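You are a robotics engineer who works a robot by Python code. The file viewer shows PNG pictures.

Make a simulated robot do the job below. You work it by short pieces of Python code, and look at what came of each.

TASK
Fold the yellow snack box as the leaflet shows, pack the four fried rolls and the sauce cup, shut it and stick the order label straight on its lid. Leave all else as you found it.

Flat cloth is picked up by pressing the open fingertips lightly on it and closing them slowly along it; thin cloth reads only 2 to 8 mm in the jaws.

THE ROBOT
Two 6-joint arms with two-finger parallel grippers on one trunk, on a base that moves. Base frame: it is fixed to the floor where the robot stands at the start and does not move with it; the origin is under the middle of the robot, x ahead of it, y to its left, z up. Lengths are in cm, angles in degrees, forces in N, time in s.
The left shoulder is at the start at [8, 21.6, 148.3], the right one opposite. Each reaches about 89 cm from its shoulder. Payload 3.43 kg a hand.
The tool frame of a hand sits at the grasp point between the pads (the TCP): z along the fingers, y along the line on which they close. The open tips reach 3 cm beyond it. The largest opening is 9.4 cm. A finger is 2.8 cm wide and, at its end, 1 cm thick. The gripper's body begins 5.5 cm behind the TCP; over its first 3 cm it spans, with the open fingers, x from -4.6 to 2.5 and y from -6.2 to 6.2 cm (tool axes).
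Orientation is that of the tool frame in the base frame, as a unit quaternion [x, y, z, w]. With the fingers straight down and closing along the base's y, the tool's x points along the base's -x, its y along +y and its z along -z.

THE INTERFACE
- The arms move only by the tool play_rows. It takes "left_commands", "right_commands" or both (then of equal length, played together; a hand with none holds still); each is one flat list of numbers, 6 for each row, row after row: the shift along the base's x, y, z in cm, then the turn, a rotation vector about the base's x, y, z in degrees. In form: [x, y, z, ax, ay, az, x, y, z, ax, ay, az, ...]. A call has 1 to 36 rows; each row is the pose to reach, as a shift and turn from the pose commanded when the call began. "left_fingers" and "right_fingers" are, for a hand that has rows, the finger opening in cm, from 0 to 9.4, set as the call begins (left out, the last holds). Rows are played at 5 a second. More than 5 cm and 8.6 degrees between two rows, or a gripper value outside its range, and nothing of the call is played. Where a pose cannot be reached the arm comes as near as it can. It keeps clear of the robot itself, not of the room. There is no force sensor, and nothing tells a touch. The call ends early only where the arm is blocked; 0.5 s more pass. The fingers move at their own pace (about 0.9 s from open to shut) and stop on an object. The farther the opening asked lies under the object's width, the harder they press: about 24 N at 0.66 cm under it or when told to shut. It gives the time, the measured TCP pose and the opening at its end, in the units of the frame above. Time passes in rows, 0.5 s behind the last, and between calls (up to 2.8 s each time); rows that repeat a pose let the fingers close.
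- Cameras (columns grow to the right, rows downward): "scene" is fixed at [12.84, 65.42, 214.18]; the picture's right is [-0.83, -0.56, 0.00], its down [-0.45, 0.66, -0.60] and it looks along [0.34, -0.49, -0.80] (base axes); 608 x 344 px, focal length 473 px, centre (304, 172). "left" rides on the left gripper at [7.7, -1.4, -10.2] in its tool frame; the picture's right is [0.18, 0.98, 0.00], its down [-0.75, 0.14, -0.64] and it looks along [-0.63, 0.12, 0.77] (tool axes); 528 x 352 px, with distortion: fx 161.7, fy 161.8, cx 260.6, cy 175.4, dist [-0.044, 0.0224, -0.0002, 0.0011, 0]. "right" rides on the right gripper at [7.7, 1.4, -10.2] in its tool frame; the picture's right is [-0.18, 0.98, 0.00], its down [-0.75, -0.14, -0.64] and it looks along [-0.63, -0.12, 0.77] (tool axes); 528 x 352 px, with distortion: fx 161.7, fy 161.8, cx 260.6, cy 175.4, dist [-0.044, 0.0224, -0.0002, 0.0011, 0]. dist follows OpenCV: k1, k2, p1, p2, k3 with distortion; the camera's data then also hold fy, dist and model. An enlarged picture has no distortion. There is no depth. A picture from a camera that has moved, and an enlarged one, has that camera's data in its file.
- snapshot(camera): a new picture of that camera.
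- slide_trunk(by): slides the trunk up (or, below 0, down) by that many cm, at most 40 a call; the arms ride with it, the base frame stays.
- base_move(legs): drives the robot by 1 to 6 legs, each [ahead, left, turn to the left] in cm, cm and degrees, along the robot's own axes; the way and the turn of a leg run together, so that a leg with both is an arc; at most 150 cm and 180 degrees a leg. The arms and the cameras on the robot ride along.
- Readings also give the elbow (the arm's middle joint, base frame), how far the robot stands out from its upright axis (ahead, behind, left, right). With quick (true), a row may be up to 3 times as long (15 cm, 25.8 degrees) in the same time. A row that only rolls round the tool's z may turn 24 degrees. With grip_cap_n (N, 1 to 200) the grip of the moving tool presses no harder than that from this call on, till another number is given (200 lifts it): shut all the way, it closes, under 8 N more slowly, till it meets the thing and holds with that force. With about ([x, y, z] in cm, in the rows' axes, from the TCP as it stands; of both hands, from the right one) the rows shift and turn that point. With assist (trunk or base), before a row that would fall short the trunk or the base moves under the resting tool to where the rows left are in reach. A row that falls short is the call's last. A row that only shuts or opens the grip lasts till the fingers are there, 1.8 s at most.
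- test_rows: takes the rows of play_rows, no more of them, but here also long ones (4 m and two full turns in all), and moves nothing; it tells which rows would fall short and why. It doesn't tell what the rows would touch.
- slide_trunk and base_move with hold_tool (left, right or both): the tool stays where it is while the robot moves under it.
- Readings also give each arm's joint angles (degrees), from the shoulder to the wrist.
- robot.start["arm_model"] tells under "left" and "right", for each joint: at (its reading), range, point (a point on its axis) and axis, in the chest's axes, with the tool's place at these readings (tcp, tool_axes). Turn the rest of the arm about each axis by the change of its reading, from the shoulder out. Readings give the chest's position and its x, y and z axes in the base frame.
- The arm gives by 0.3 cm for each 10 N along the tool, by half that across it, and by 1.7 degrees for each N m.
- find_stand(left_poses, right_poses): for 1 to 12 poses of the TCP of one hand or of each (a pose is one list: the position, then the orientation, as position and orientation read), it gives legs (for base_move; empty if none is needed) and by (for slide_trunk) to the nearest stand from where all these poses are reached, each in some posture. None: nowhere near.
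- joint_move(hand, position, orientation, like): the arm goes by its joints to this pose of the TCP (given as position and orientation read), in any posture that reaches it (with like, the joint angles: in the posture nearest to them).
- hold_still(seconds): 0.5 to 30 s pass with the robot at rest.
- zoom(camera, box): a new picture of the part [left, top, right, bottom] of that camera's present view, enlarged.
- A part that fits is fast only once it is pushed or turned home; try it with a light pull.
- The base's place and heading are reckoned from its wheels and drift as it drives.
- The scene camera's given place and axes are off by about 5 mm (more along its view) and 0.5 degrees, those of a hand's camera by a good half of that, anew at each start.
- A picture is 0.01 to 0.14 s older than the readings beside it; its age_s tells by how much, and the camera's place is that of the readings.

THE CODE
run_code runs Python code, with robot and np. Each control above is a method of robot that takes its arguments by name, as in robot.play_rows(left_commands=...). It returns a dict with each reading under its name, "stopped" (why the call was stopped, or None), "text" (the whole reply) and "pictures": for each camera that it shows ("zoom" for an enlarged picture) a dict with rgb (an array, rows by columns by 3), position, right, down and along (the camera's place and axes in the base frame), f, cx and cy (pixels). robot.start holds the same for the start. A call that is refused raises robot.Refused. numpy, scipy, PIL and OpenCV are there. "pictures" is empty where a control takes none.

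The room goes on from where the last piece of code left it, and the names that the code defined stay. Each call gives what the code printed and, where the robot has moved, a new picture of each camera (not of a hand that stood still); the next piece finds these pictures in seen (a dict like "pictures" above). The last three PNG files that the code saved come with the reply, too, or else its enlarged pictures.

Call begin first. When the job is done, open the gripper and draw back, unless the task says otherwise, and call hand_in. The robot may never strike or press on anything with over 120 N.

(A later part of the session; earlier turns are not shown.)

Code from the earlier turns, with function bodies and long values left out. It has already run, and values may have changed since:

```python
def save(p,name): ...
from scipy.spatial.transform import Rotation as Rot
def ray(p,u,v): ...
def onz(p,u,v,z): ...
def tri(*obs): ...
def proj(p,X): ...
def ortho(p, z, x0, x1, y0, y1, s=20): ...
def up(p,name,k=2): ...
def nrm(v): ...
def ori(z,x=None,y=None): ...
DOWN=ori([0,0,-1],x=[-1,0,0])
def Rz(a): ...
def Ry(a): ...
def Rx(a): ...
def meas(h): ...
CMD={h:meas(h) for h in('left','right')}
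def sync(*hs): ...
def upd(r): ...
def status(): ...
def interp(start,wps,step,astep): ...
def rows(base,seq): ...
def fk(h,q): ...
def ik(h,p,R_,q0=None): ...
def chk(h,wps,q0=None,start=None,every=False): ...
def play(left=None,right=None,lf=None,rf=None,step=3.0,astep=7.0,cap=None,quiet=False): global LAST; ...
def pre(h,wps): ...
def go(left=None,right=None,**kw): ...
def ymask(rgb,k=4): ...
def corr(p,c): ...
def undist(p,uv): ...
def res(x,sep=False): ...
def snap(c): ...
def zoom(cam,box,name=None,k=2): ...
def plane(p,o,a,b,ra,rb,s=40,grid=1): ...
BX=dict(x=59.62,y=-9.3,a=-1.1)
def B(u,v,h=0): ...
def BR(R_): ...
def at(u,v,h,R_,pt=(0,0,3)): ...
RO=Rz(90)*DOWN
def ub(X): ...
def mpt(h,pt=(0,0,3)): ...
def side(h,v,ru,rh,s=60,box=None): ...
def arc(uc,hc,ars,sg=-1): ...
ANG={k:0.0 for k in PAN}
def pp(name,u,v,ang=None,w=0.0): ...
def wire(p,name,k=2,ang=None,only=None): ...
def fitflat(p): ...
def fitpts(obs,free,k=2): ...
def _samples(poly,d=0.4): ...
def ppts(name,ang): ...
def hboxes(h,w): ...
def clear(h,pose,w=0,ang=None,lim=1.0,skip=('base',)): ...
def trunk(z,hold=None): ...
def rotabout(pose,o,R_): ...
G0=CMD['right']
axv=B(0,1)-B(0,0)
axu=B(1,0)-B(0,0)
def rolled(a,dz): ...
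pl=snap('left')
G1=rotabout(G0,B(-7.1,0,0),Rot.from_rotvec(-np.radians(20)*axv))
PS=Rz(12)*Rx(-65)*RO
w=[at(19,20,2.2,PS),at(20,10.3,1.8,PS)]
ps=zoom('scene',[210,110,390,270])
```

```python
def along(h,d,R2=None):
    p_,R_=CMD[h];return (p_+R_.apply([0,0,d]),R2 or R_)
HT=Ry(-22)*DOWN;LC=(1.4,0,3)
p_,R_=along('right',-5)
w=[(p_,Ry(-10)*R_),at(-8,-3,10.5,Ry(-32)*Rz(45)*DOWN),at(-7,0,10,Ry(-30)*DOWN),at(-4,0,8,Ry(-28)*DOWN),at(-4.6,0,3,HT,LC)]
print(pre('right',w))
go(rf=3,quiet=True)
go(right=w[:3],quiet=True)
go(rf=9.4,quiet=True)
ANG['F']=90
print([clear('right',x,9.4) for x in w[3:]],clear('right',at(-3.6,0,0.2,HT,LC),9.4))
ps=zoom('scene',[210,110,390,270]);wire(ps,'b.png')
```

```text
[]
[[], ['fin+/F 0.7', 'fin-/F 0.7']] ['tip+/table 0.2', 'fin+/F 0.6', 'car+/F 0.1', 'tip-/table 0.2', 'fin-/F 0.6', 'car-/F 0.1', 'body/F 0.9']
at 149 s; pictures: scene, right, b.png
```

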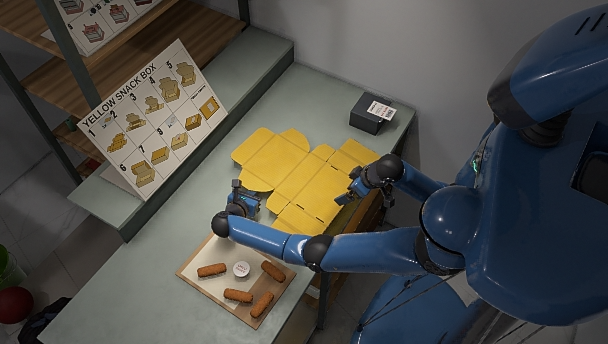

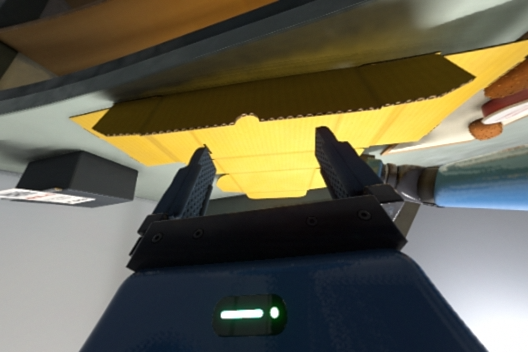

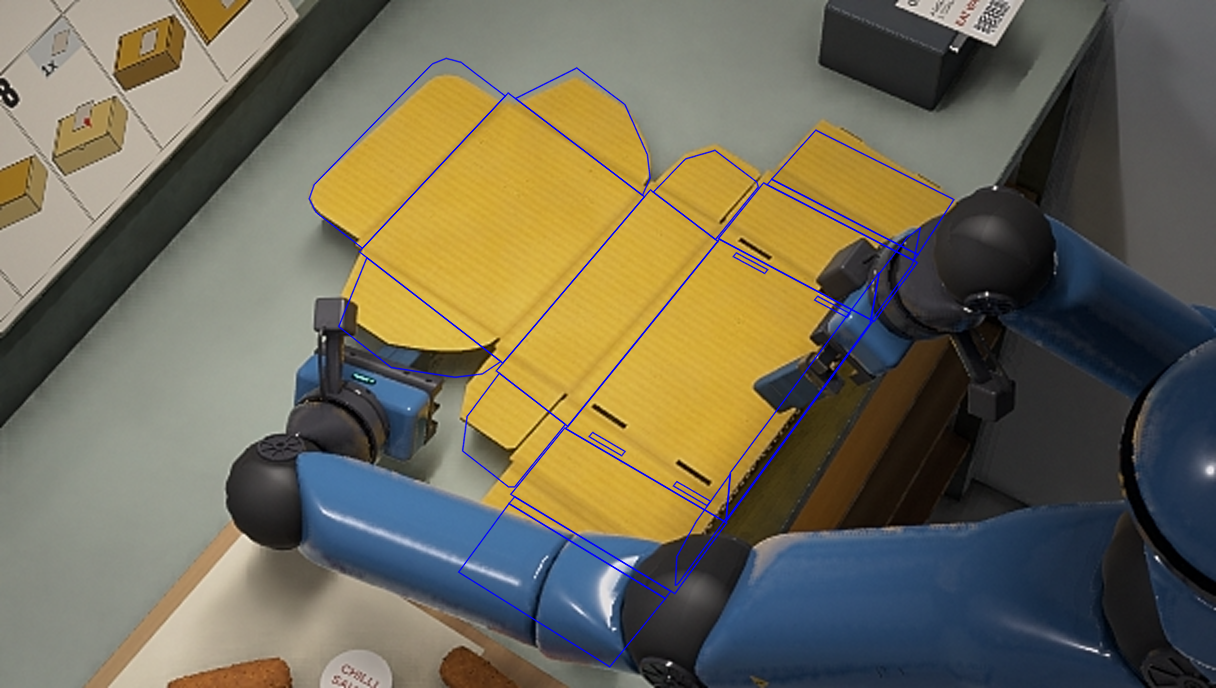

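```python
go(right=[w[3],at(-4.2,0,3,HT,LC),at(-3.4,0,0.6,HT,LC)],step=1.2,quiet=True)
go(right=at(-3.4,0,-0.15,HT,LC),step=0.4)
ANG['K']=22
ps=zoom('scene',[210,110,390,270]);wire(ps,'b.png');pl=snap('left');wire(pl,'a.png');pr=snap('right');wire(pr,'c.png')
```

```text
left [73.83  3.57 87.11] err [-0.25  0.06  0.04] rot 0.6 w 0.01 q [  9.  39.   0.  42.  66. -83.  84.]
right [51.55 -9.4  87.61] err [ 0.18 -0.03  0.45] rot 0.4 w 9.36 q [ -34.    5.    0.  115.  -13. -101.   30.]
at 152 s; pictures: scene, right, b.png, a.png, c.png
```

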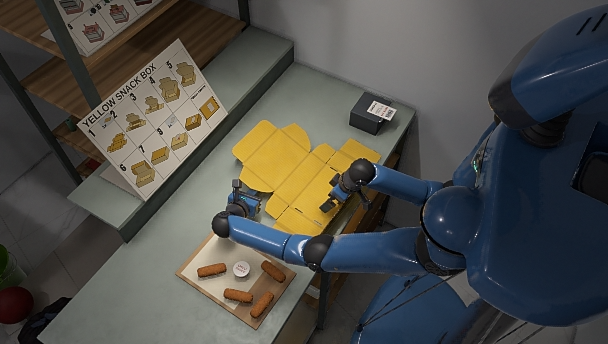

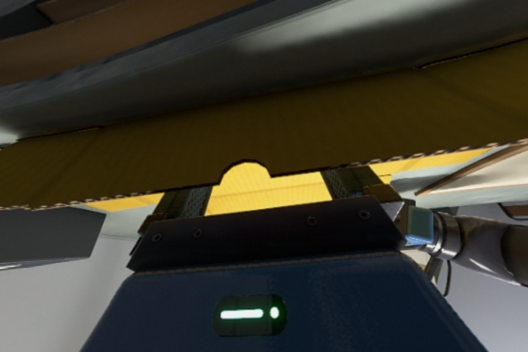

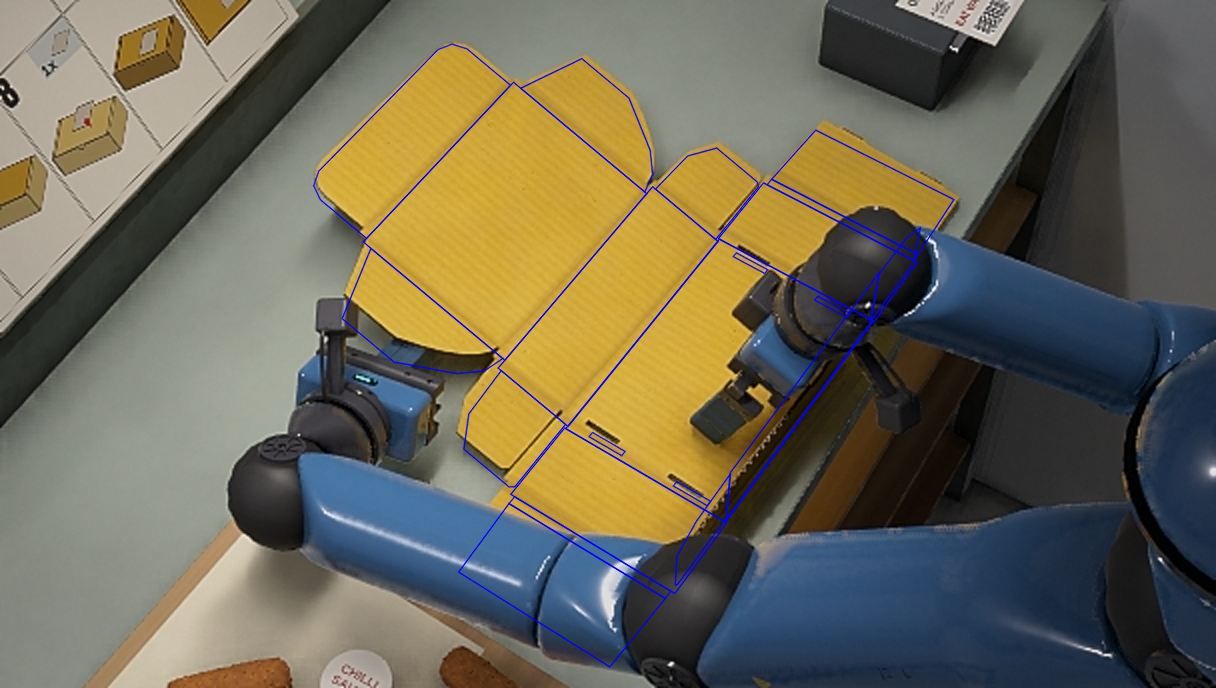

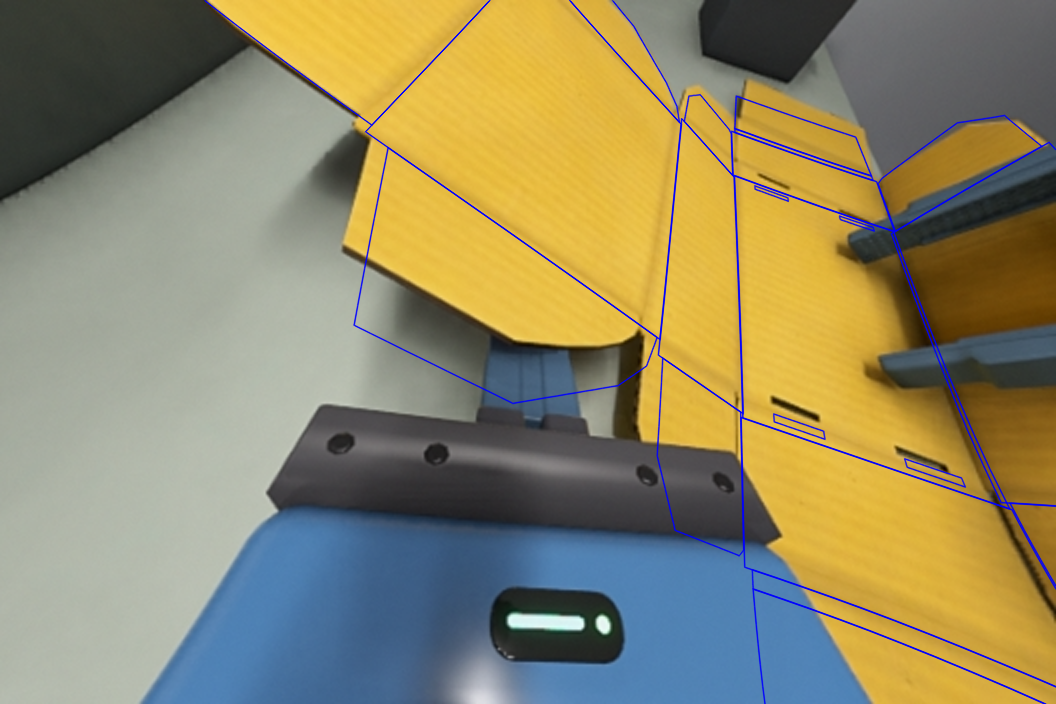

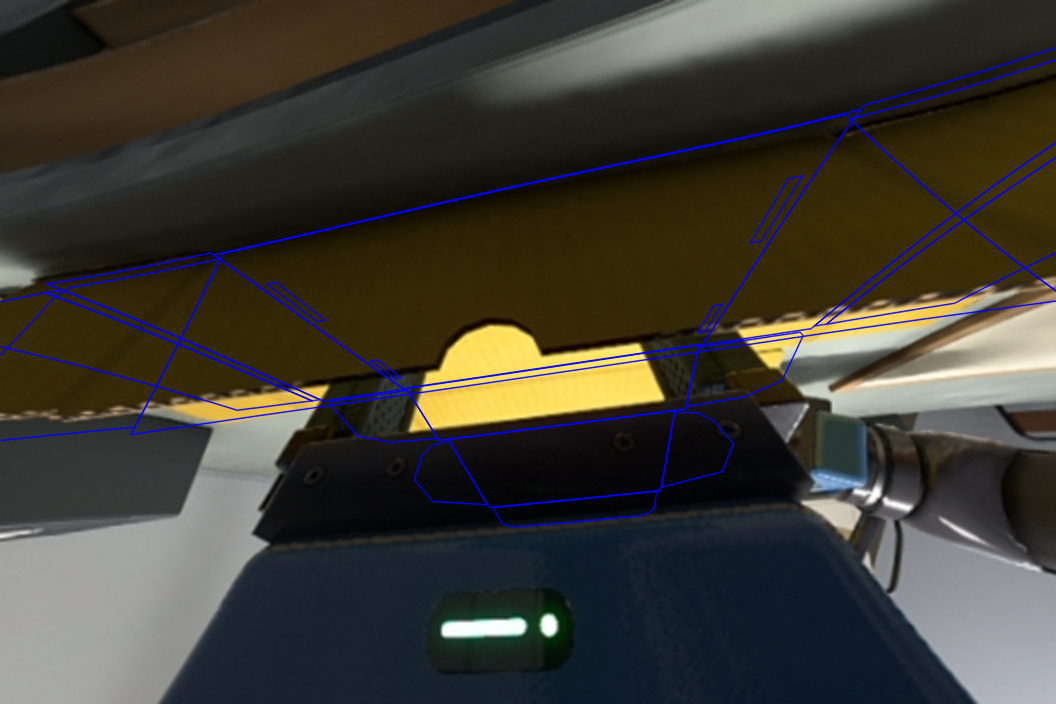

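```python
fitpts([(pl,'base',(3.78,10.12),(795,408)),(pl,'base',(-3.78,10.12),(921,459)),(pl,'base',(3.78,-10.12),(773,181)),(ps,'base',(3.78,10.12),(602,433)),(ps,'iR',(6.55,-24.9),(822,122)),(ps,'iR',(-6.55,-24.9),(959,201))],['x','y','a'])
def PSy(y): return Rz(y)*Rx(-65)*RO
print(mpt('left'))
w=[at(7.1+13*np.cos(np.radians(f)),10.3,13*np.sin(np.radians(f)),PSy(y)) for f,y in[(15,11),(25,8),(35,4),(45,0),(55,-4),(65,-9),(75,-14),(84,-18)]]
chk('left',w)
for x_,K in zip(w,[27,35,43,51,59,67,75,83]): print(K,clear('left',x_,ang={'K':K,'lid':K/5,'eL':12}))
go(left=w,step=1.5)
ANG.update(K=83,lid=14)
ps=zoom('scene',[220,70,420,270]);wire(ps,'b.png');pl=snap('left');wire(pl,'a.png')
```

```text
{'x': 54.82, 'y': -10.05, 'a': -1.45} res [-5.  2.  0. -1. -3.  7.  5.  0.  1.  3.  1. -4.]
[19.29 11.44  1.86]
left end q [   7.   36.    0.   66.   69. -115.   91.] worst 1.58 elbow [ 38.21  16.31 102.97] wrist [ 69.79  20.06 106.22]
27 ['tip+/eL 0.9', 'fin+/eL -0.3', 'car+/eL 0.5', 'fin-/eL 0.4', 'car-/eL 0.5']
35 ['tip+/eL 0.8', 'fin+/eL -0.2', 'car+/eL 0.5', 'fin-/eL 0.6', 'car-/eL 0.5']
43 ['tip+/eL 0.8', 'fin+/eL -0.0', 'car+/eL 0.5', 'car-/eL 0.8']
51 ['tip+/lid 0.9', 'tip+/eL 0.9', 'fin+/eL 0.4', 'car+/eL 0.6']
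59 ['tip+/lid 0.7', 'tip+/eL 0.7', 'fin+/eL 0.6', 'car+/eL 0.9']
67 ['tip+/lid 0.6', 'tip+/eL 0.6', 'fin+/eL 0.9']
75 ['tip+/lid 0.5', 'tip+/eL 0.5']
83 ['tip+/lid 0.7', 'tip+/eL 0.6']
PRECHECK
  left
  (array([64.4,  2.6, 98.2]), array([   7.,   36.,    0.,   66.,   69., -115.,   91.]), 1.58)
Traceback (most recent call last):
  File "code40", line 8, in <module>
    go(left=w,step=1.5)
    ~~^^^^^^^^^^^^^^^^^
  File "code11", line 16, in go
    print('PRECHECK',h,*b[:3],sep='\n  ');raise RuntimeError('precheck')
                                          ^^^^^^^^^^^^^^^^^^^^^^^^^^^^^^
RuntimeError: precheck
at 152 s; pictures: none, as the robot has not moved
```

```python
go(left=w[:-1],step=1.5)
trunk(136,'both')
go(left=w[-1],step=1.5)
ANG.update(K=83,lid=14)
ps=zoom('scene',[220,70,420,270]);wire(ps,'b.png');pl=snap('left');wire(pl,'a.png')
```

```text
left [66.31  2.69 97.92] err [0.04 0.08 0.1 ] rot 0.2 w 0.01 q [   7.   39.    0.   62.   67. -115.   91.]
right [51.55 -9.46 87.6 ] err [ 0.18 -0.09  0.44] rot 0.4 w 9.36 q [ -34.    4.    0.  115.  -13. -100.   30.]
chest [5.98, -8.17, 135.52]
left [64.36  2.57 98.32] err [-0.08 -0.03  0.12] rot 0.3 w 0.01 q [   7.   37.    0.   56.   64. -115.   82.]
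right [51.56 -9.45 87.6 ] err [ 0.19 -0.08  0.44] rot 0.2 w 9.36 q [-34.   2.   0. 108. -12. -91.  32.]
at 157 s; pictures: scene, left, b.png, a.png
```

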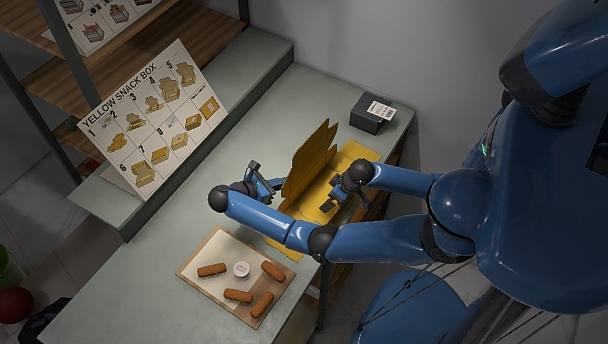

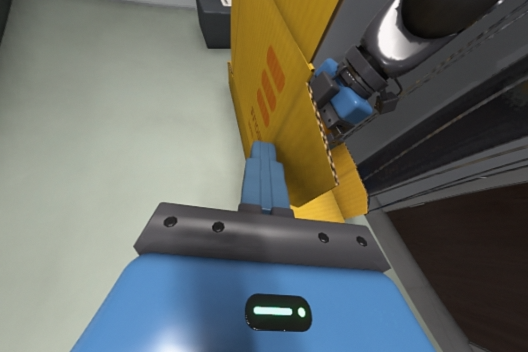

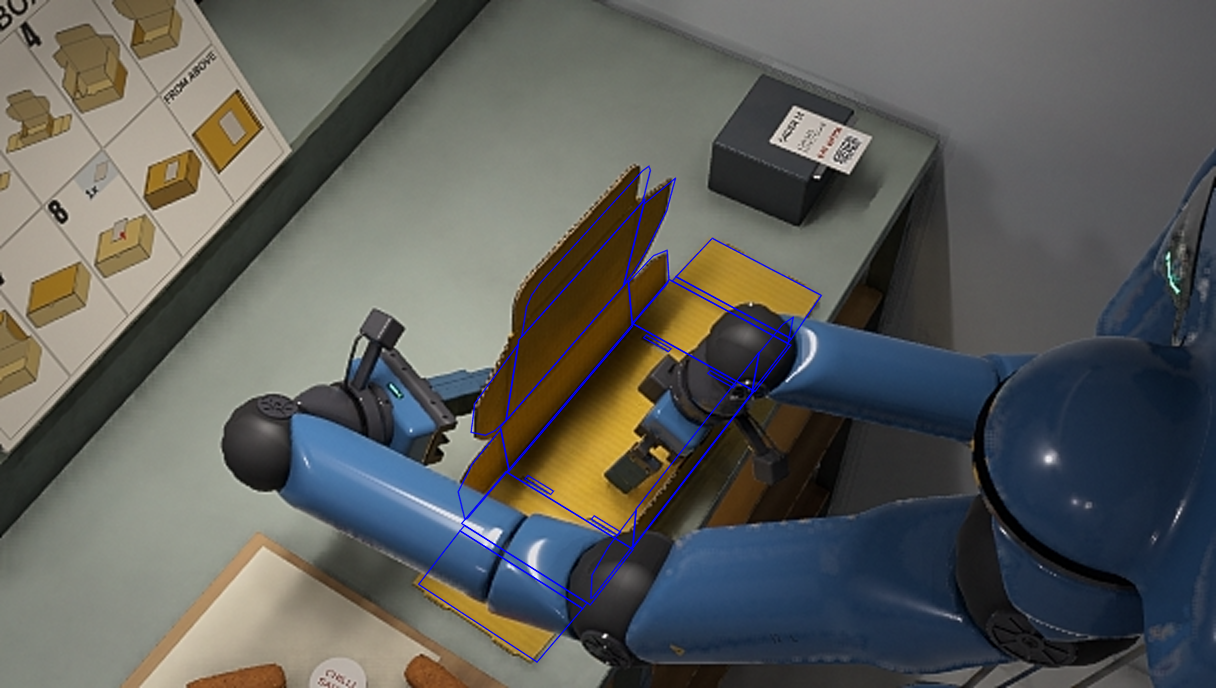

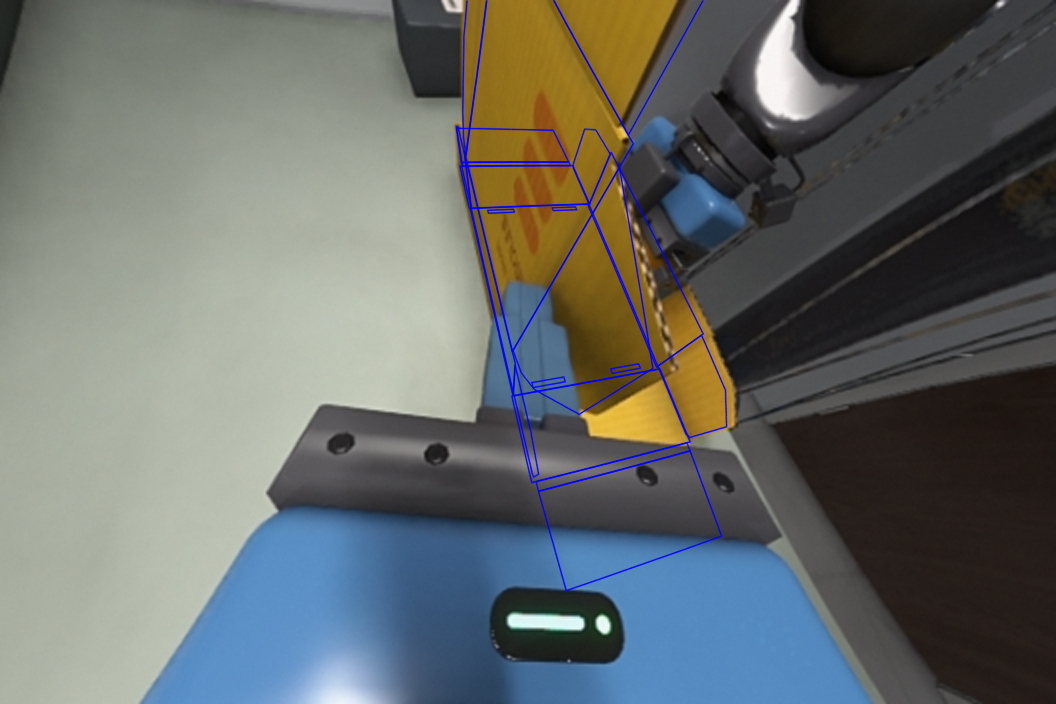

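```python
def gap(h,pose,w,name,ang=None,parts=None):
    a=dict(ANG);a.update(ang or {});p,R_=pose;X=R_.inv().apply(ppts(name,a)-p);best=(99,None)
    for bn,bx in hboxes(h,w).items():
        if parts and bn not in parts: continue
        lo=np.array([r[0] for r in bx]);hi=np.array([r[1] for r in bx])
        q=np.maximum(lo-X,X-hi);d=(np.linalg.norm(np.maximum(q,0),axis=1)+np.minimum(q.max(1),0)).min()-0.1
        if d<best[0]: best=(d,bn)
    return best
def touchpose(h,name,uv,R_,ang,w=0,sgn=-1):
    # tip centre over flat point uv of panel, moved along the normal until the fingers just touch (sgn -1: from the outer face)
    a=dict(ANG);a.update(ang);X=pp(name,uv[0],uv[1],a);n=(pp(name,uv[0],uv[1],a,1.0)-X)*sgn
    d=3.0
    for _ in range(6):
        d-=gap(h,at(*(X+n*d),R_),w,name,ang,('tip+','tip-','fin+','fin-'))[0]
    return at(*(X+n*d),R_)
PK=PSy(-20)
ws=[]
for K in(88,100,112,124,134):
    x_=touchpose('left','K',(12.3,8.3),PK,{'K':K});ws.append(x_)
    print(K,ub(x_[0]+x_[1].apply([0,0,3])),clear('left',x_,ang={'K':K,'lid':0}))
for l in(0,-10,-20,-30): print(l,clear('right',CMD['right'],9.4,ang={'K':134,'lid':l},skip=('base','F')))
chk('left',ws)
```

```text
88 [8.44 8.3  5.26] ['tip+/K 0.0', 'tip+/lid 0.2', 'tip+/kL 0.7', 'tip+/eL 0.4', 'fin+/K 0.7', 'fin+/kL 0.6', 'fin+/eL 0.3', 'tip-/K 0.8', 'tip-/lid 0.9', 'body/eL 1.0']
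100 [7.16 8.3  5.39] ['tip+/K 0.0', 'tip+/lid 0.1', 'tip+/kL 0.5', 'tip+/eL 0.6', 'fin+/K 0.9', 'fin+/kL 0.7', 'fin+/eL 0.7', 'tip-/K 0.9', 'tip-/lid 1.0']
112 [6.25 8.3  5.37] ['tip+/K 0.0', 'tip+/lid 0.5', 'tip+/kL 0.6', 'fin+/kL 0.9', 'tip-/K 0.8']
124 [5.24 8.3  5.12] ['tip+/K 0.0', 'tip+/lid 0.9', 'tip+/kL 0.6', 'fin+/kL 1.0', 'tip-/K 0.6']
134 [4.52 8.3  4.84] ['tip+/K 0.0', 'tip+/kL 0.6', 'tip-/K 0.6']
0 ['tip+/table -0.2', 'tip-/table -0.2', 'body/lid -1.0', 'motor/lid -0.9', 'wrist/lid -1.6', 'wrist/tuck -3.8']
-10 ['tip+/table -0.2', 'tip-/table -0.2', 'body/lid 0.8', 'motor/lid -1.0', 'wrist/lid -0.8', 'wrist/tuck -2.0']
-20 ['tip+/table -0.2', 'tip-/table -0.2', 'motor/lid 0.8']
-30 ['tip+/table -0.2', 'tip-/table -0.2']
left end q [   5.   32.    0.   49.   60. -110.   70.] worst 0.0 elbow [ 36.54  15.36 106.96] wrist [67.34 17.96 98.77]
at 157 s; pictures: none, as the robot has not moved
```

```python
go(left=[at(8.9,9.4,11,PK),at(9,8.8,8,PK),at(8.8,8.3,5.3,PK)]+ws,step=1.2)
ANG.update(K=134,lid=-17,F=80)
ps=zoom('scene',[220,70,420,270]);wire(ps,'b.png');pl=snap('left');wire(pl,'a.png')
```

```text
left [60.57  0.53 90.36] err [ 0.03 -0.14  0.26] rot 0.6 w 0.01 q [   5.   32.    0.   50.   60. -109.   71.]
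right [51.41 -9.39 87.57] err [ 0.04 -0.02  0.41] rot 0.4 w 9.41 q [-34.   2.   0. 107. -12. -91.  32.]
at 160 s; pictures: scene, left, b.png, a.png
```

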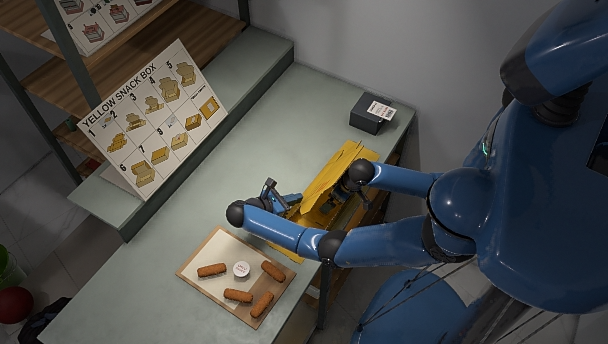

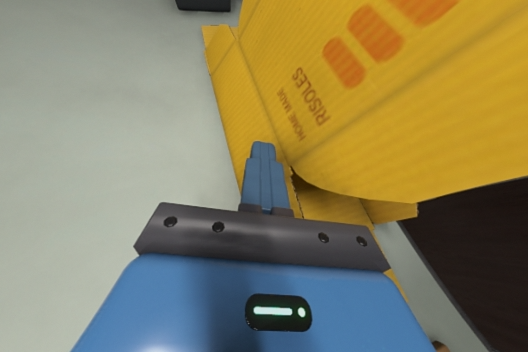

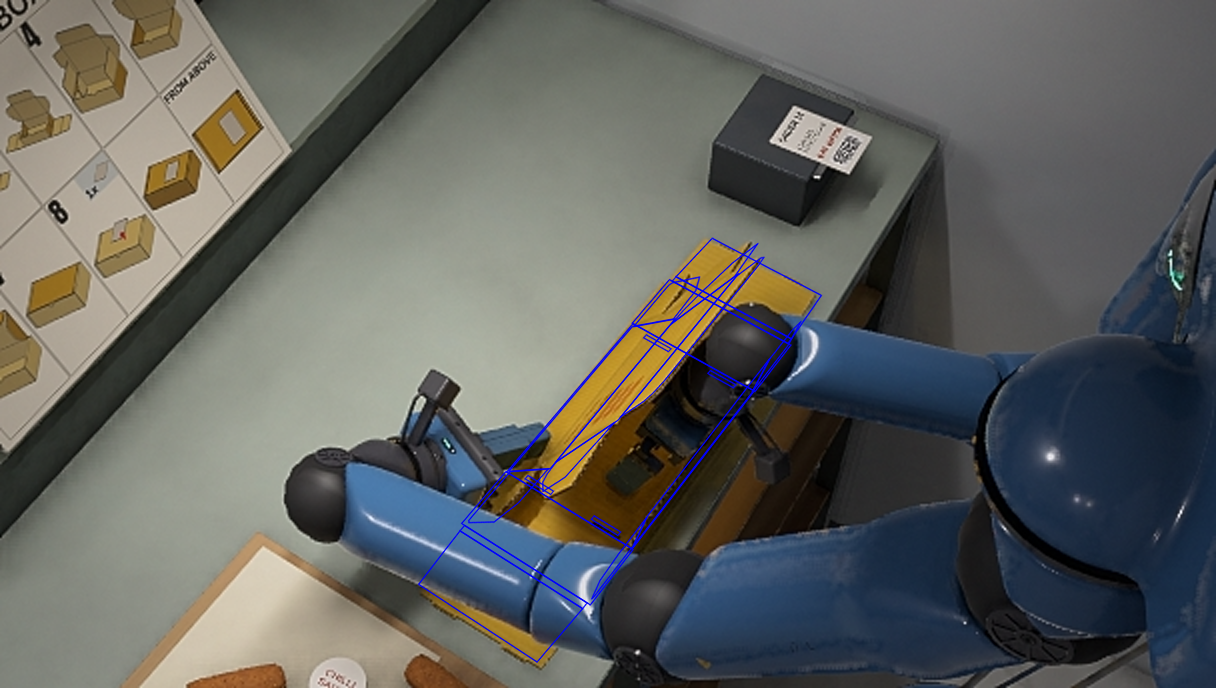

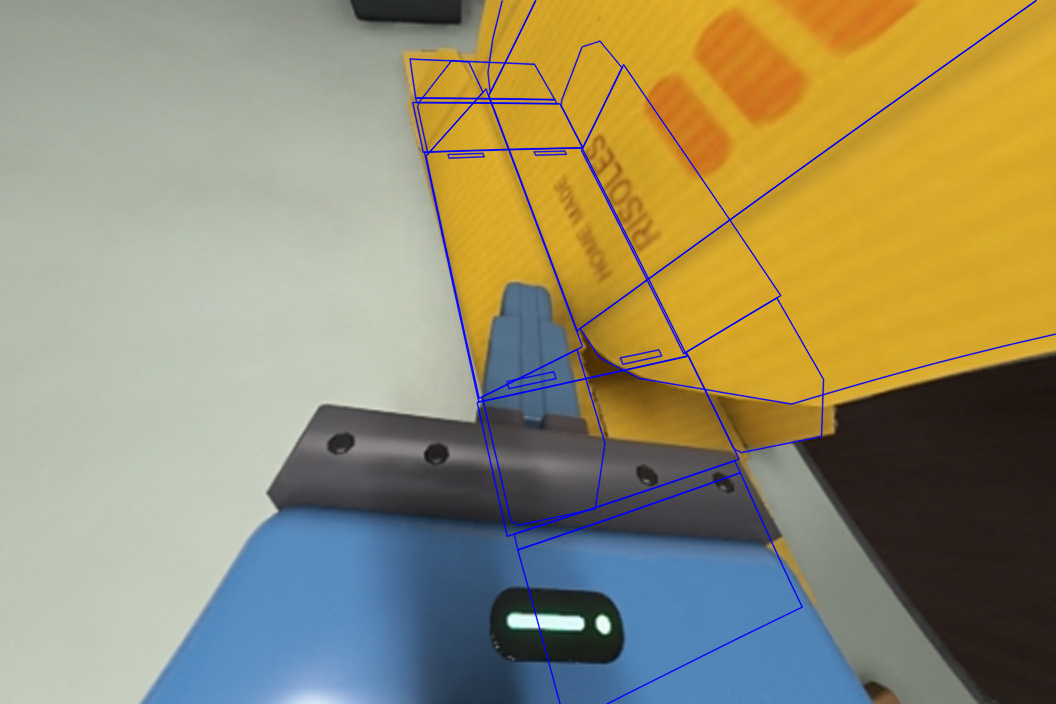

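```python
go(left=touchpose('left','K',(12.3,8.3),PK,{'K':138}),step=0.5,quiet=True)
go(left=[ws[3],ws[1],at(10.5,9,5.5,PK),at(13,14,6,PK)],step=1.2)
ANG.update(K=90,lid=0,F=80,eL=0)
ps=zoom('scene',[220,70,420,270]);wire(ps,'b.png');pl=snap('left');wire(pl,'a.png')
```

```text
PRECHECK
  left
  (array([66.5,  1.2, 90.8]), array([  5.,  53.,   0.,  12.,  56., -99.,  56.]), 0.94)
  (array([67.9,  3.7, 91. ]), array([  7.,  54.,   0.,  12.,  54., -99.,  55.]), 1.79)
  (array([69.2,  6.1, 91.3]), array([  10.,   54.,    0.,   12.,   53., -100.,   55.]), 2.71)
Traceback (most recent call last):
  File "code44", line 3, in <module>
    go(left=[ws[3],ws[1],at(10.5,9,5.5,PK),at(13,14,6,PK)],step=1.2)
    ~~^^^^^^^^^^^^^^^^^^^^^^^^^^^^^^^^^^^^^^^^^^^^^^^^^^^^^^^^^^^^^^
  File "code11", line 16, in go
    print('PRECHECK',h,*b[:3],sep='\n  ');raise RuntimeError('precheck')
                                          ^^^^^^^^^^^^^^^^^^^^^^^^^^^^^^
RuntimeError: precheck
at 161 s; pictures: scene
```

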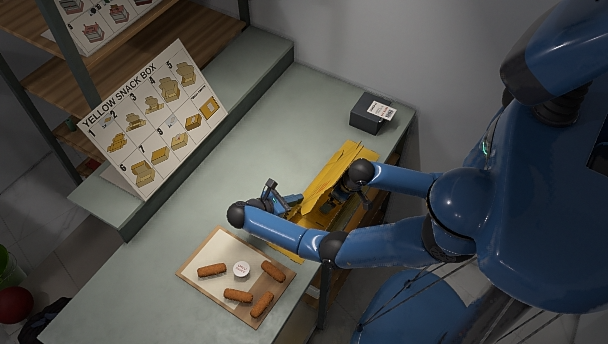

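```python
go(left=[ws[3],ws[1],at(9.3,9,5.5,PSy(-14)),at(11,13,6,PSy(-6))],step=1.2)
ANG.update(K=90,lid=0,F=80,eL=0)
ps=zoom('scene',[220,70,420,270]);wire(ps,'b.png');pl=snap('left');wire(pl,'a.png')
```

```text
left [66.61  5.37 91.45] err [0.11 0.   0.18] rot 0.5 w 0.01 q [  11.   39.    0.   39.   62. -101.   71.]
right [51.41 -9.38 87.57] err [ 0.04 -0.01  0.41] rot 0.1 w 9.41 q [-34.   2.   0. 107. -12. -91.  32.]
at 164 s; pictures: scene, left, b.png, a.png
```

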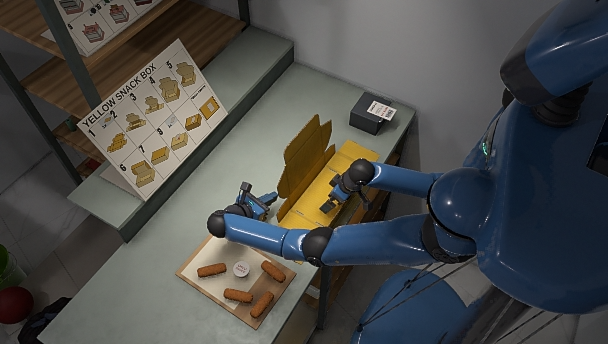

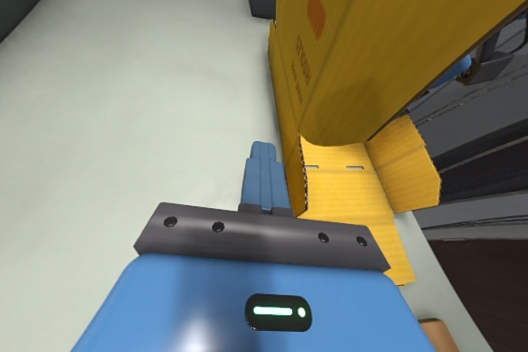

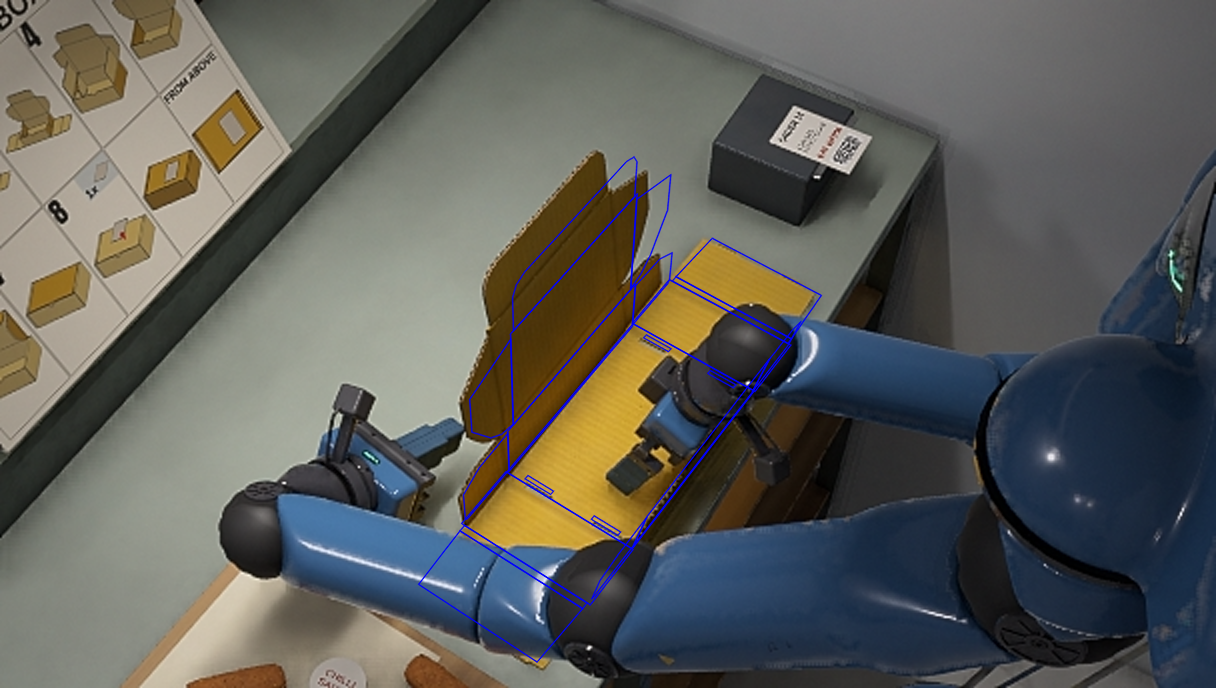

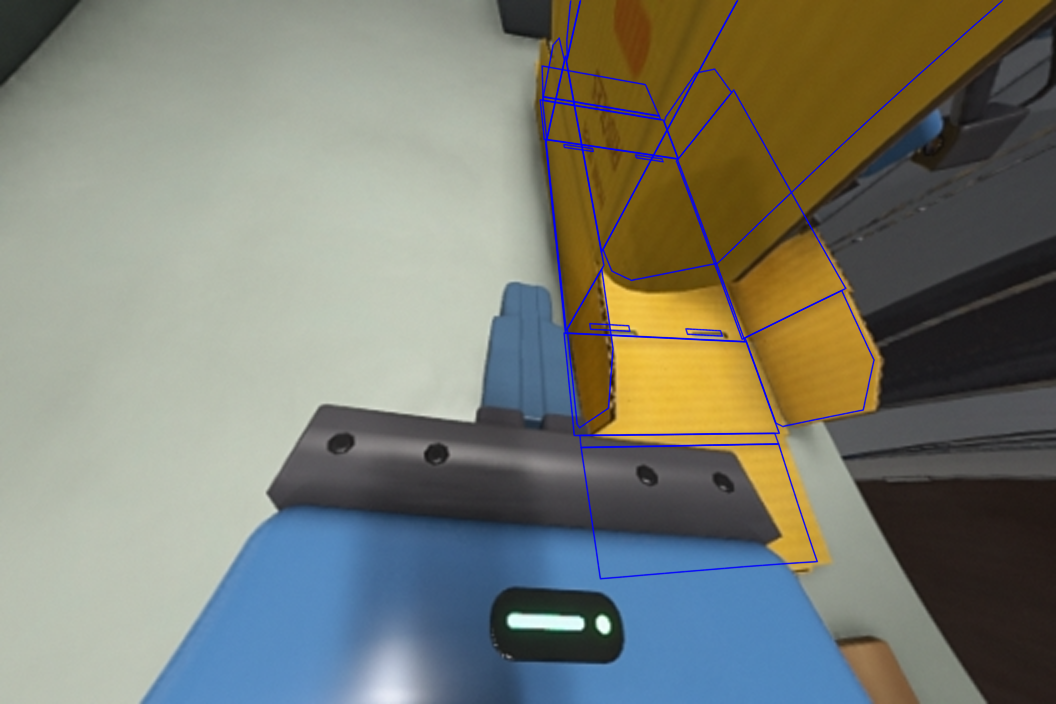

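```python
fitpts([(ps,'tuck',(33.5,-8.7),(598,152)),(ps,'eR',(25.1,-15.55),(646,172)),(ps,'kR',(12,-17.3),(659,255)),(ps,'iR',(6.55,-24.9),(703,238)),(ps,'iR',(-6.55,-24.9),(814,293)),(ps,'eL',(25.1,15.55),(461,404)),
(ps,'base',(3.78,10.12),(538,488)),(ps,'base',(-3.78,10.12),(606,528)),(ps,'base',(3.78,-10.12),(652,343)),
(pl,'base',(-3.78,10.12),(709,335)),(pl,'iL',(-6.55,24.9),(830,562)),(pl,'fL',(-12,17.3),(877,410)),(pl,'kL',(12,17.3),(614,417))],['x','y','a','K','lid','F','eL'])
wire(ps,'b.png');wire(pl,'a.png')
```

```text
{'x': 54.83, 'y': -9.7, 'a': 0.44, 'K': 86.08, 'lid': -2.64, 'F': 74.75, 'eL': 8.5} res [ 3. -4.  0. -3.  2. -3. -1. -0. -1. -1.  1. -3.  1.  2.  1.  1. -1.  1. -0. -0.  0.  1. -0.  1.  1.  3.]
at 164 s; pictures: b.png, a.png
```

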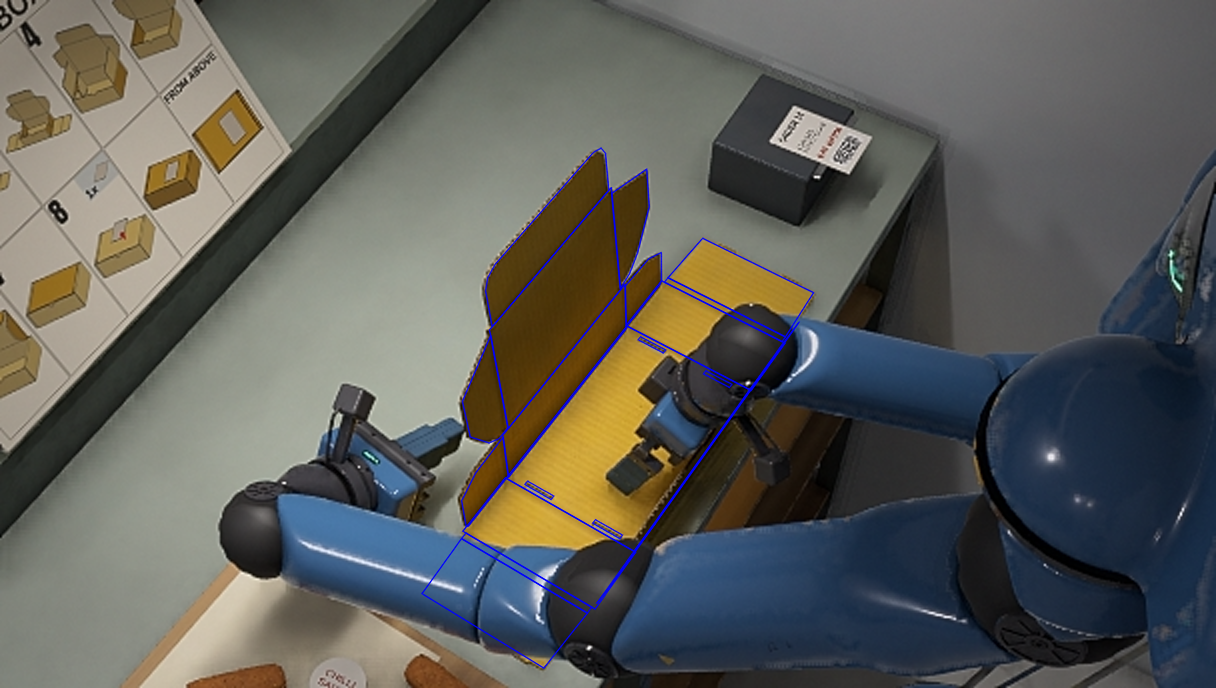

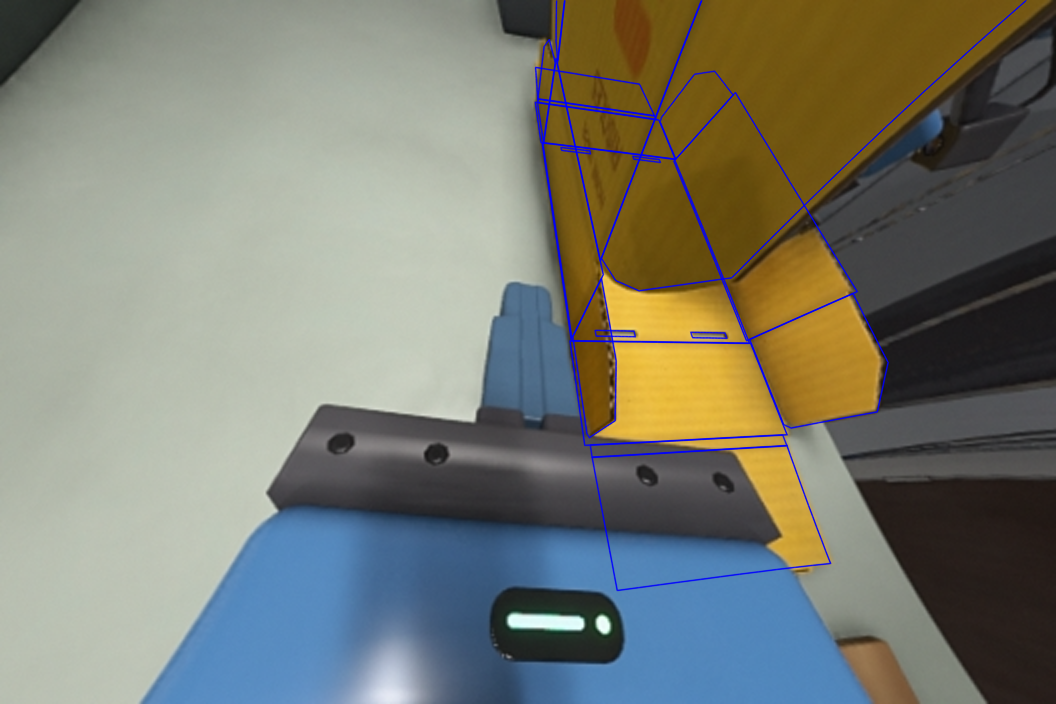

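```python
PK=PSy(-14)
ws=[touchpose('left','K',(12.3,8.0),PK,{'K':K}) for K in(84,100,112,124,134,141)]
print(clear('left',ws[-1],ang={'K':141,'lid':-22}),clear('left',ws[1],ang={'K':100}))
go(left=[at(9.8,9,5.4,PSy(-12))]+ws,step=1.2)
ANG.update(K=140,lid=-24);pl=snap('left');wire(pl,'c.png')
go(left=[ws[3],ws[1],at(9.5,9,5.5,PSy(-12)),at(11,13,6,PSy(-6))],step=1.2)
ANG.update(K=90,lid=-3)
ps=zoom('scene',[220,70,420,270]);wire(ps,'b.png');pl=snap('left');wire(pl,'a.png')
```

```text
['tip+/K 0.0', 'tip+/kL 0.6', 'fin+/kL 0.9', 'tip-/K 0.5'] ['tip+/K 0.0', 'tip+/lid 0.2', 'tip+/kL 0.5', 'tip+/eL 0.7', 'fin+/K 0.6', 'fin+/lid 0.8', 'fin+/kL 0.4', 'fin+/eL 0.6', 'tip-/K 0.9', 'body/eL 0.7']
left [59.65  0.93 90.14] err [ 0.29 -0.05  0.39] rot 0.6 w 0.01 q [   7.   25.    0.   61.   63. -106.   78.]
right [51.38 -9.39 87.57] err [ 0.01 -0.02  0.41] rot 0.3 w 9.41 q [-34.   2.   0. 107. -12. -91.  32.]
left [66.09  6.08 91.43] err [ 0.1  -0.01  0.16] rot 0.5 w 0.01 q [  12.   36.    0.   45.   62. -102.   74.]
right [51.4  -9.38 87.57] err [ 0.03 -0.01  0.41] rot 0.1 w 9.41 q [-34.   2.   0. 107. -12. -91.  32.]
at 169 s; pictures: scene, left, c.png, b.png, a.png
```

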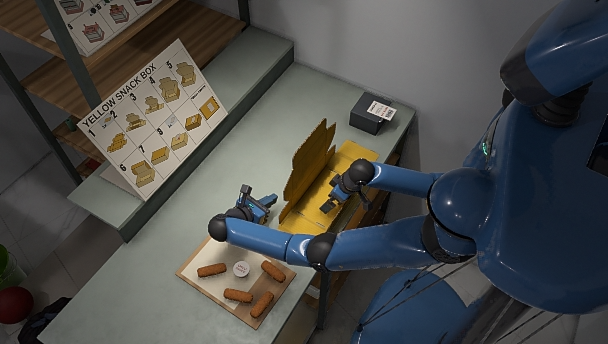

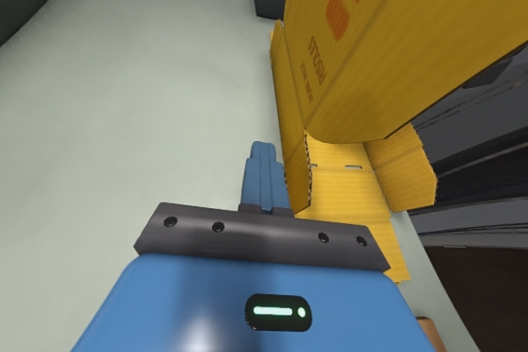

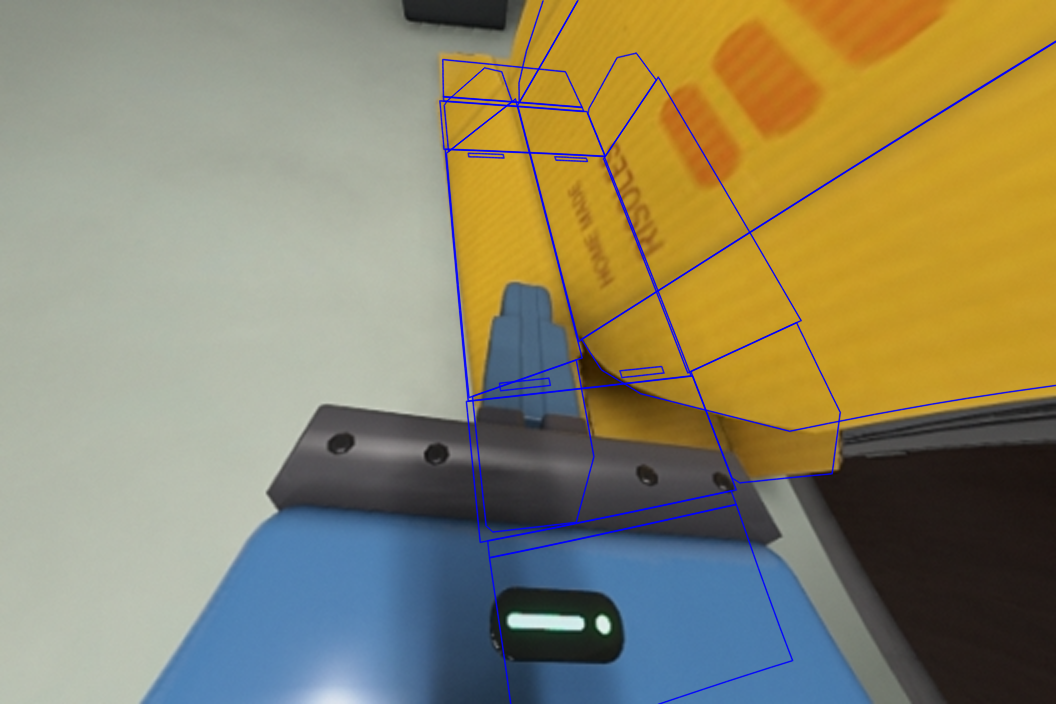

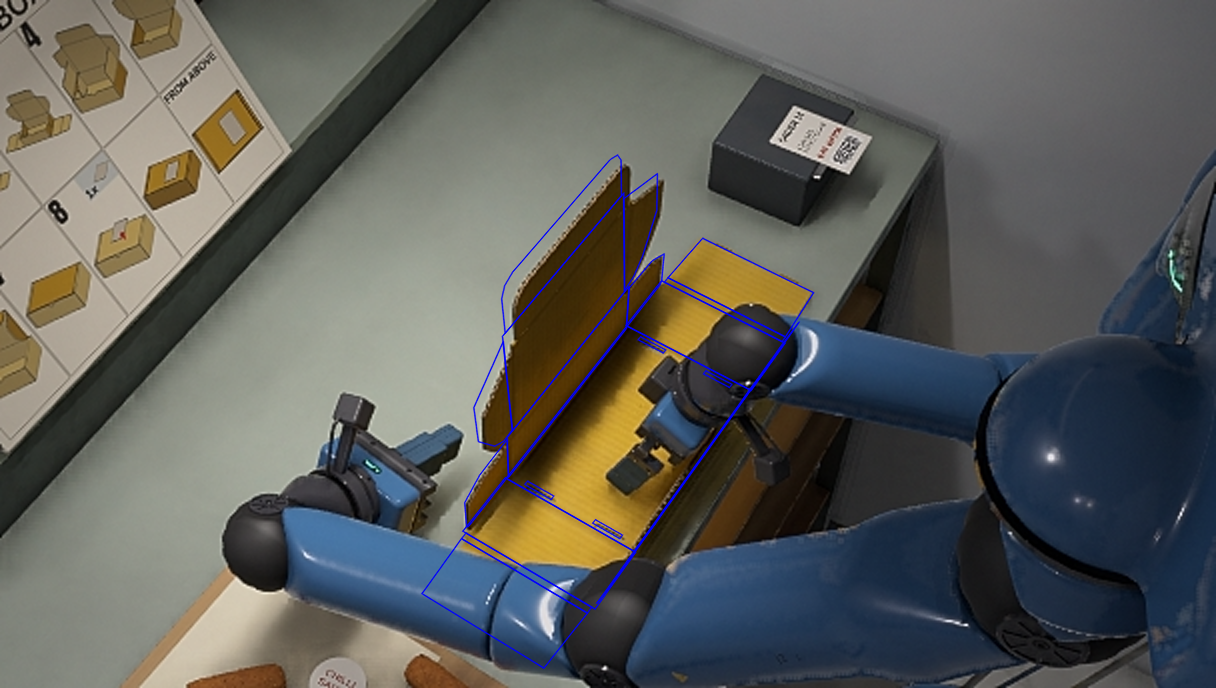

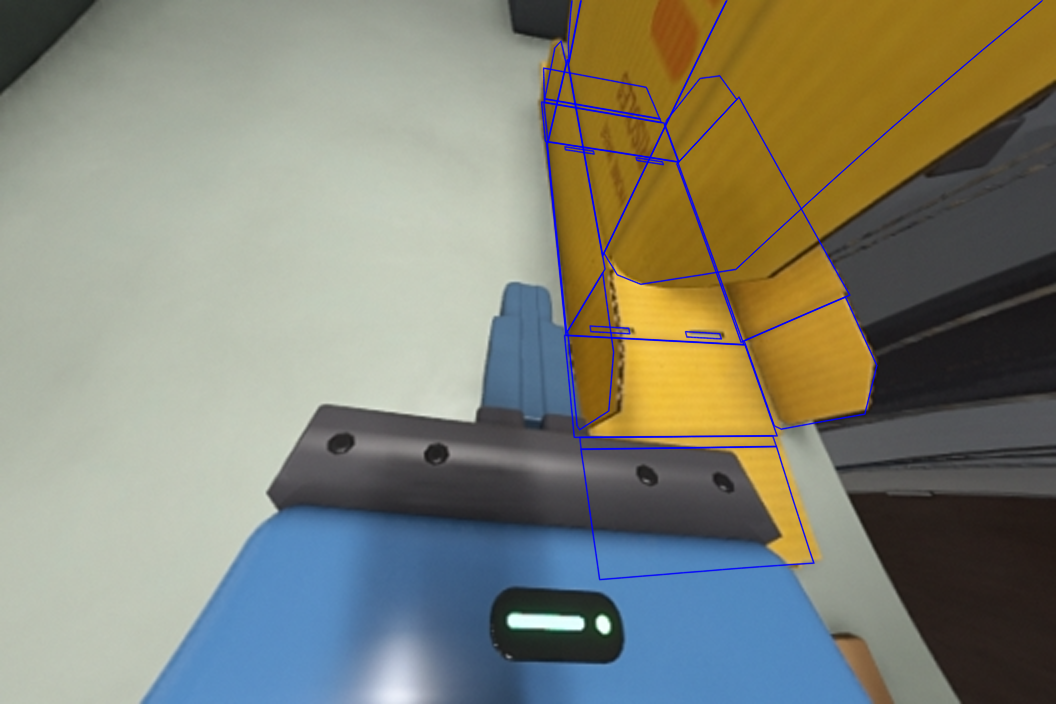

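```python
BX.update(a=0.7)
p_,R_=CMD['right'];c=p_+R_.apply(LC)
w=[(c-(Ry(t)*R_).apply(LC),Ry(t)*R_) for t in(5,10,16,22)]
print(pre('right',w));go(right=w)
for l in(-40,-45,-50,-55,-60): print(l,clear('right',CMD['right'],9.4,ang={'K':135,'lid':l},skip=('base','F')))
ws=[touchpose('left','K',(11.9,7.6),PK,{'K':K}) for K in(88,100,112,124,135)]
print(clear('left',ws[-1],ang={'K':135,'lid':-52}),clear('left',ws[-2],ang={'K':124,'lid':-35}))
```

```text
[]
left [66.04  6.06 91.4 ] err [ 0.05 -0.03  0.13] rot 0.5 w 0.01 q [  12.   36.    0.   45.   62. -102.   75.]
right [52.67 -9.24 87.34] err [0.07 0.13 0.49] rot 0.2 w 9.41 q [ -28.   14.    0.   94.    0. -108.   28.]
-40 ['tip+/table -0.2', 'tip-/table -0.1', 'body/lid 0.8', 'motor/lid -1.0', 'wrist/lid -0.7', 'wrist/tuck -1.2']
-45 ['tip+/table -0.2', 'tip-/table -0.1', 'motor/lid -0.3', 'wrist/lid 0.5', 'wrist/tuck 0.5']
-50 ['tip+/table -0.2', 'tip-/table -0.1', 'motor/lid -0.0']
-55 ['tip+/table -0.2', 'tip-/table -0.1', 'motor/lid 0.3']
-60 ['tip+/table -0.2', 'tip-/table -0.1', 'motor/lid 0.6']
['tip+/K 0.0', 'tip+/kL 0.9', 'fin+/kL 0.9', 'tip-/K 0.6', 'body/eL -0.1'] ['tip+/K 0.0', 'tip+/kL 0.8', 'fin+/K 1.0', 'fin+/kL 0.7', 'tip-/K 0.7', 'body/eL 0.2']
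at 170 s; pictures: scene, right
```

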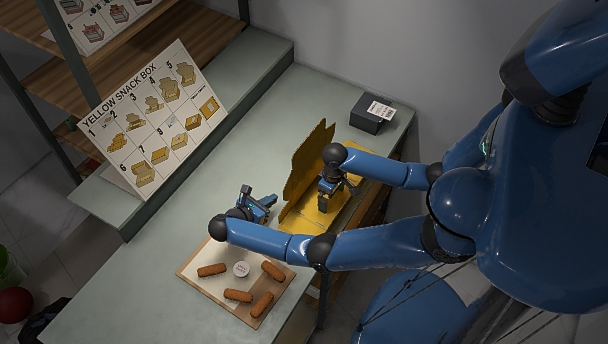

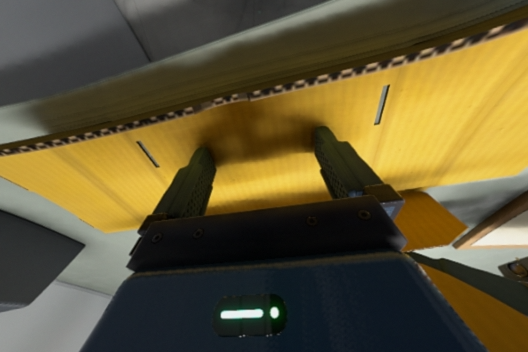

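```python
ws=[touchpose('left','K',(11.9,8.6),PSy(y),{'K':K}) for K,y in((88,-12),(100,-15),(112,-18),(124,-20),(136,-22))]
print(clear('left',ws[-1],ang={'K':135,'lid':-50}),clear('left',ws[-2],ang={'K':124,'lid':-35}))
go(left=[at(9.8,9,5.2,PSy(-10))]+ws,step=1.2)
ANG.update(K=135,lid=-48);pl=snap('left');wire(pl,'c.png')
robot.hold_still(seconds=2)
go(left=[ws[3],ws[1],at(9.5,9.5,5.,PSy(-12)),at(11,16,5,PSy(-6))],step=1.2)
ANG.update(K=90,lid=-15)
ps=zoom('scene',[220,70,420,270]);wire(ps,'b.png');pl=snap('left');wire(pl,'a.png')
```

```text
['tip+/K -0.1', 'tip+/kL 0.5', 'tip-/K 0.6'] ['tip+/K 0.0', 'tip+/lid 1.0', 'tip+/kL 0.4', 'fin+/kL 0.9', 'tip-/K 0.6']
left [60.71  1.56 90.13] err [0.33 0.07 0.37] rot 0.8 w 0.01 q [   6.   33.    0.   48.   60. -110.   69.]
right [52.65 -9.46 87.31] err [ 0.05 -0.09  0.46] rot 0.4 w 9.4 q [ -28.   14.    0.   94.    0. -108.   28.]
left [65.82  9.17 90.29] err [-0.07  0.02  0.02] rot 0.4 w 0.01 q [  15.   38.    0.   38.   61. -102.   69.]
right [52.65 -9.45 87.31] err [ 0.05 -0.08  0.46] rot 0.4 w 9.4 q [ -28.   14.    0.   94.    0. -108.   27.]
at 177 s; pictures: scene, left, c.png, b.png, a.png
```

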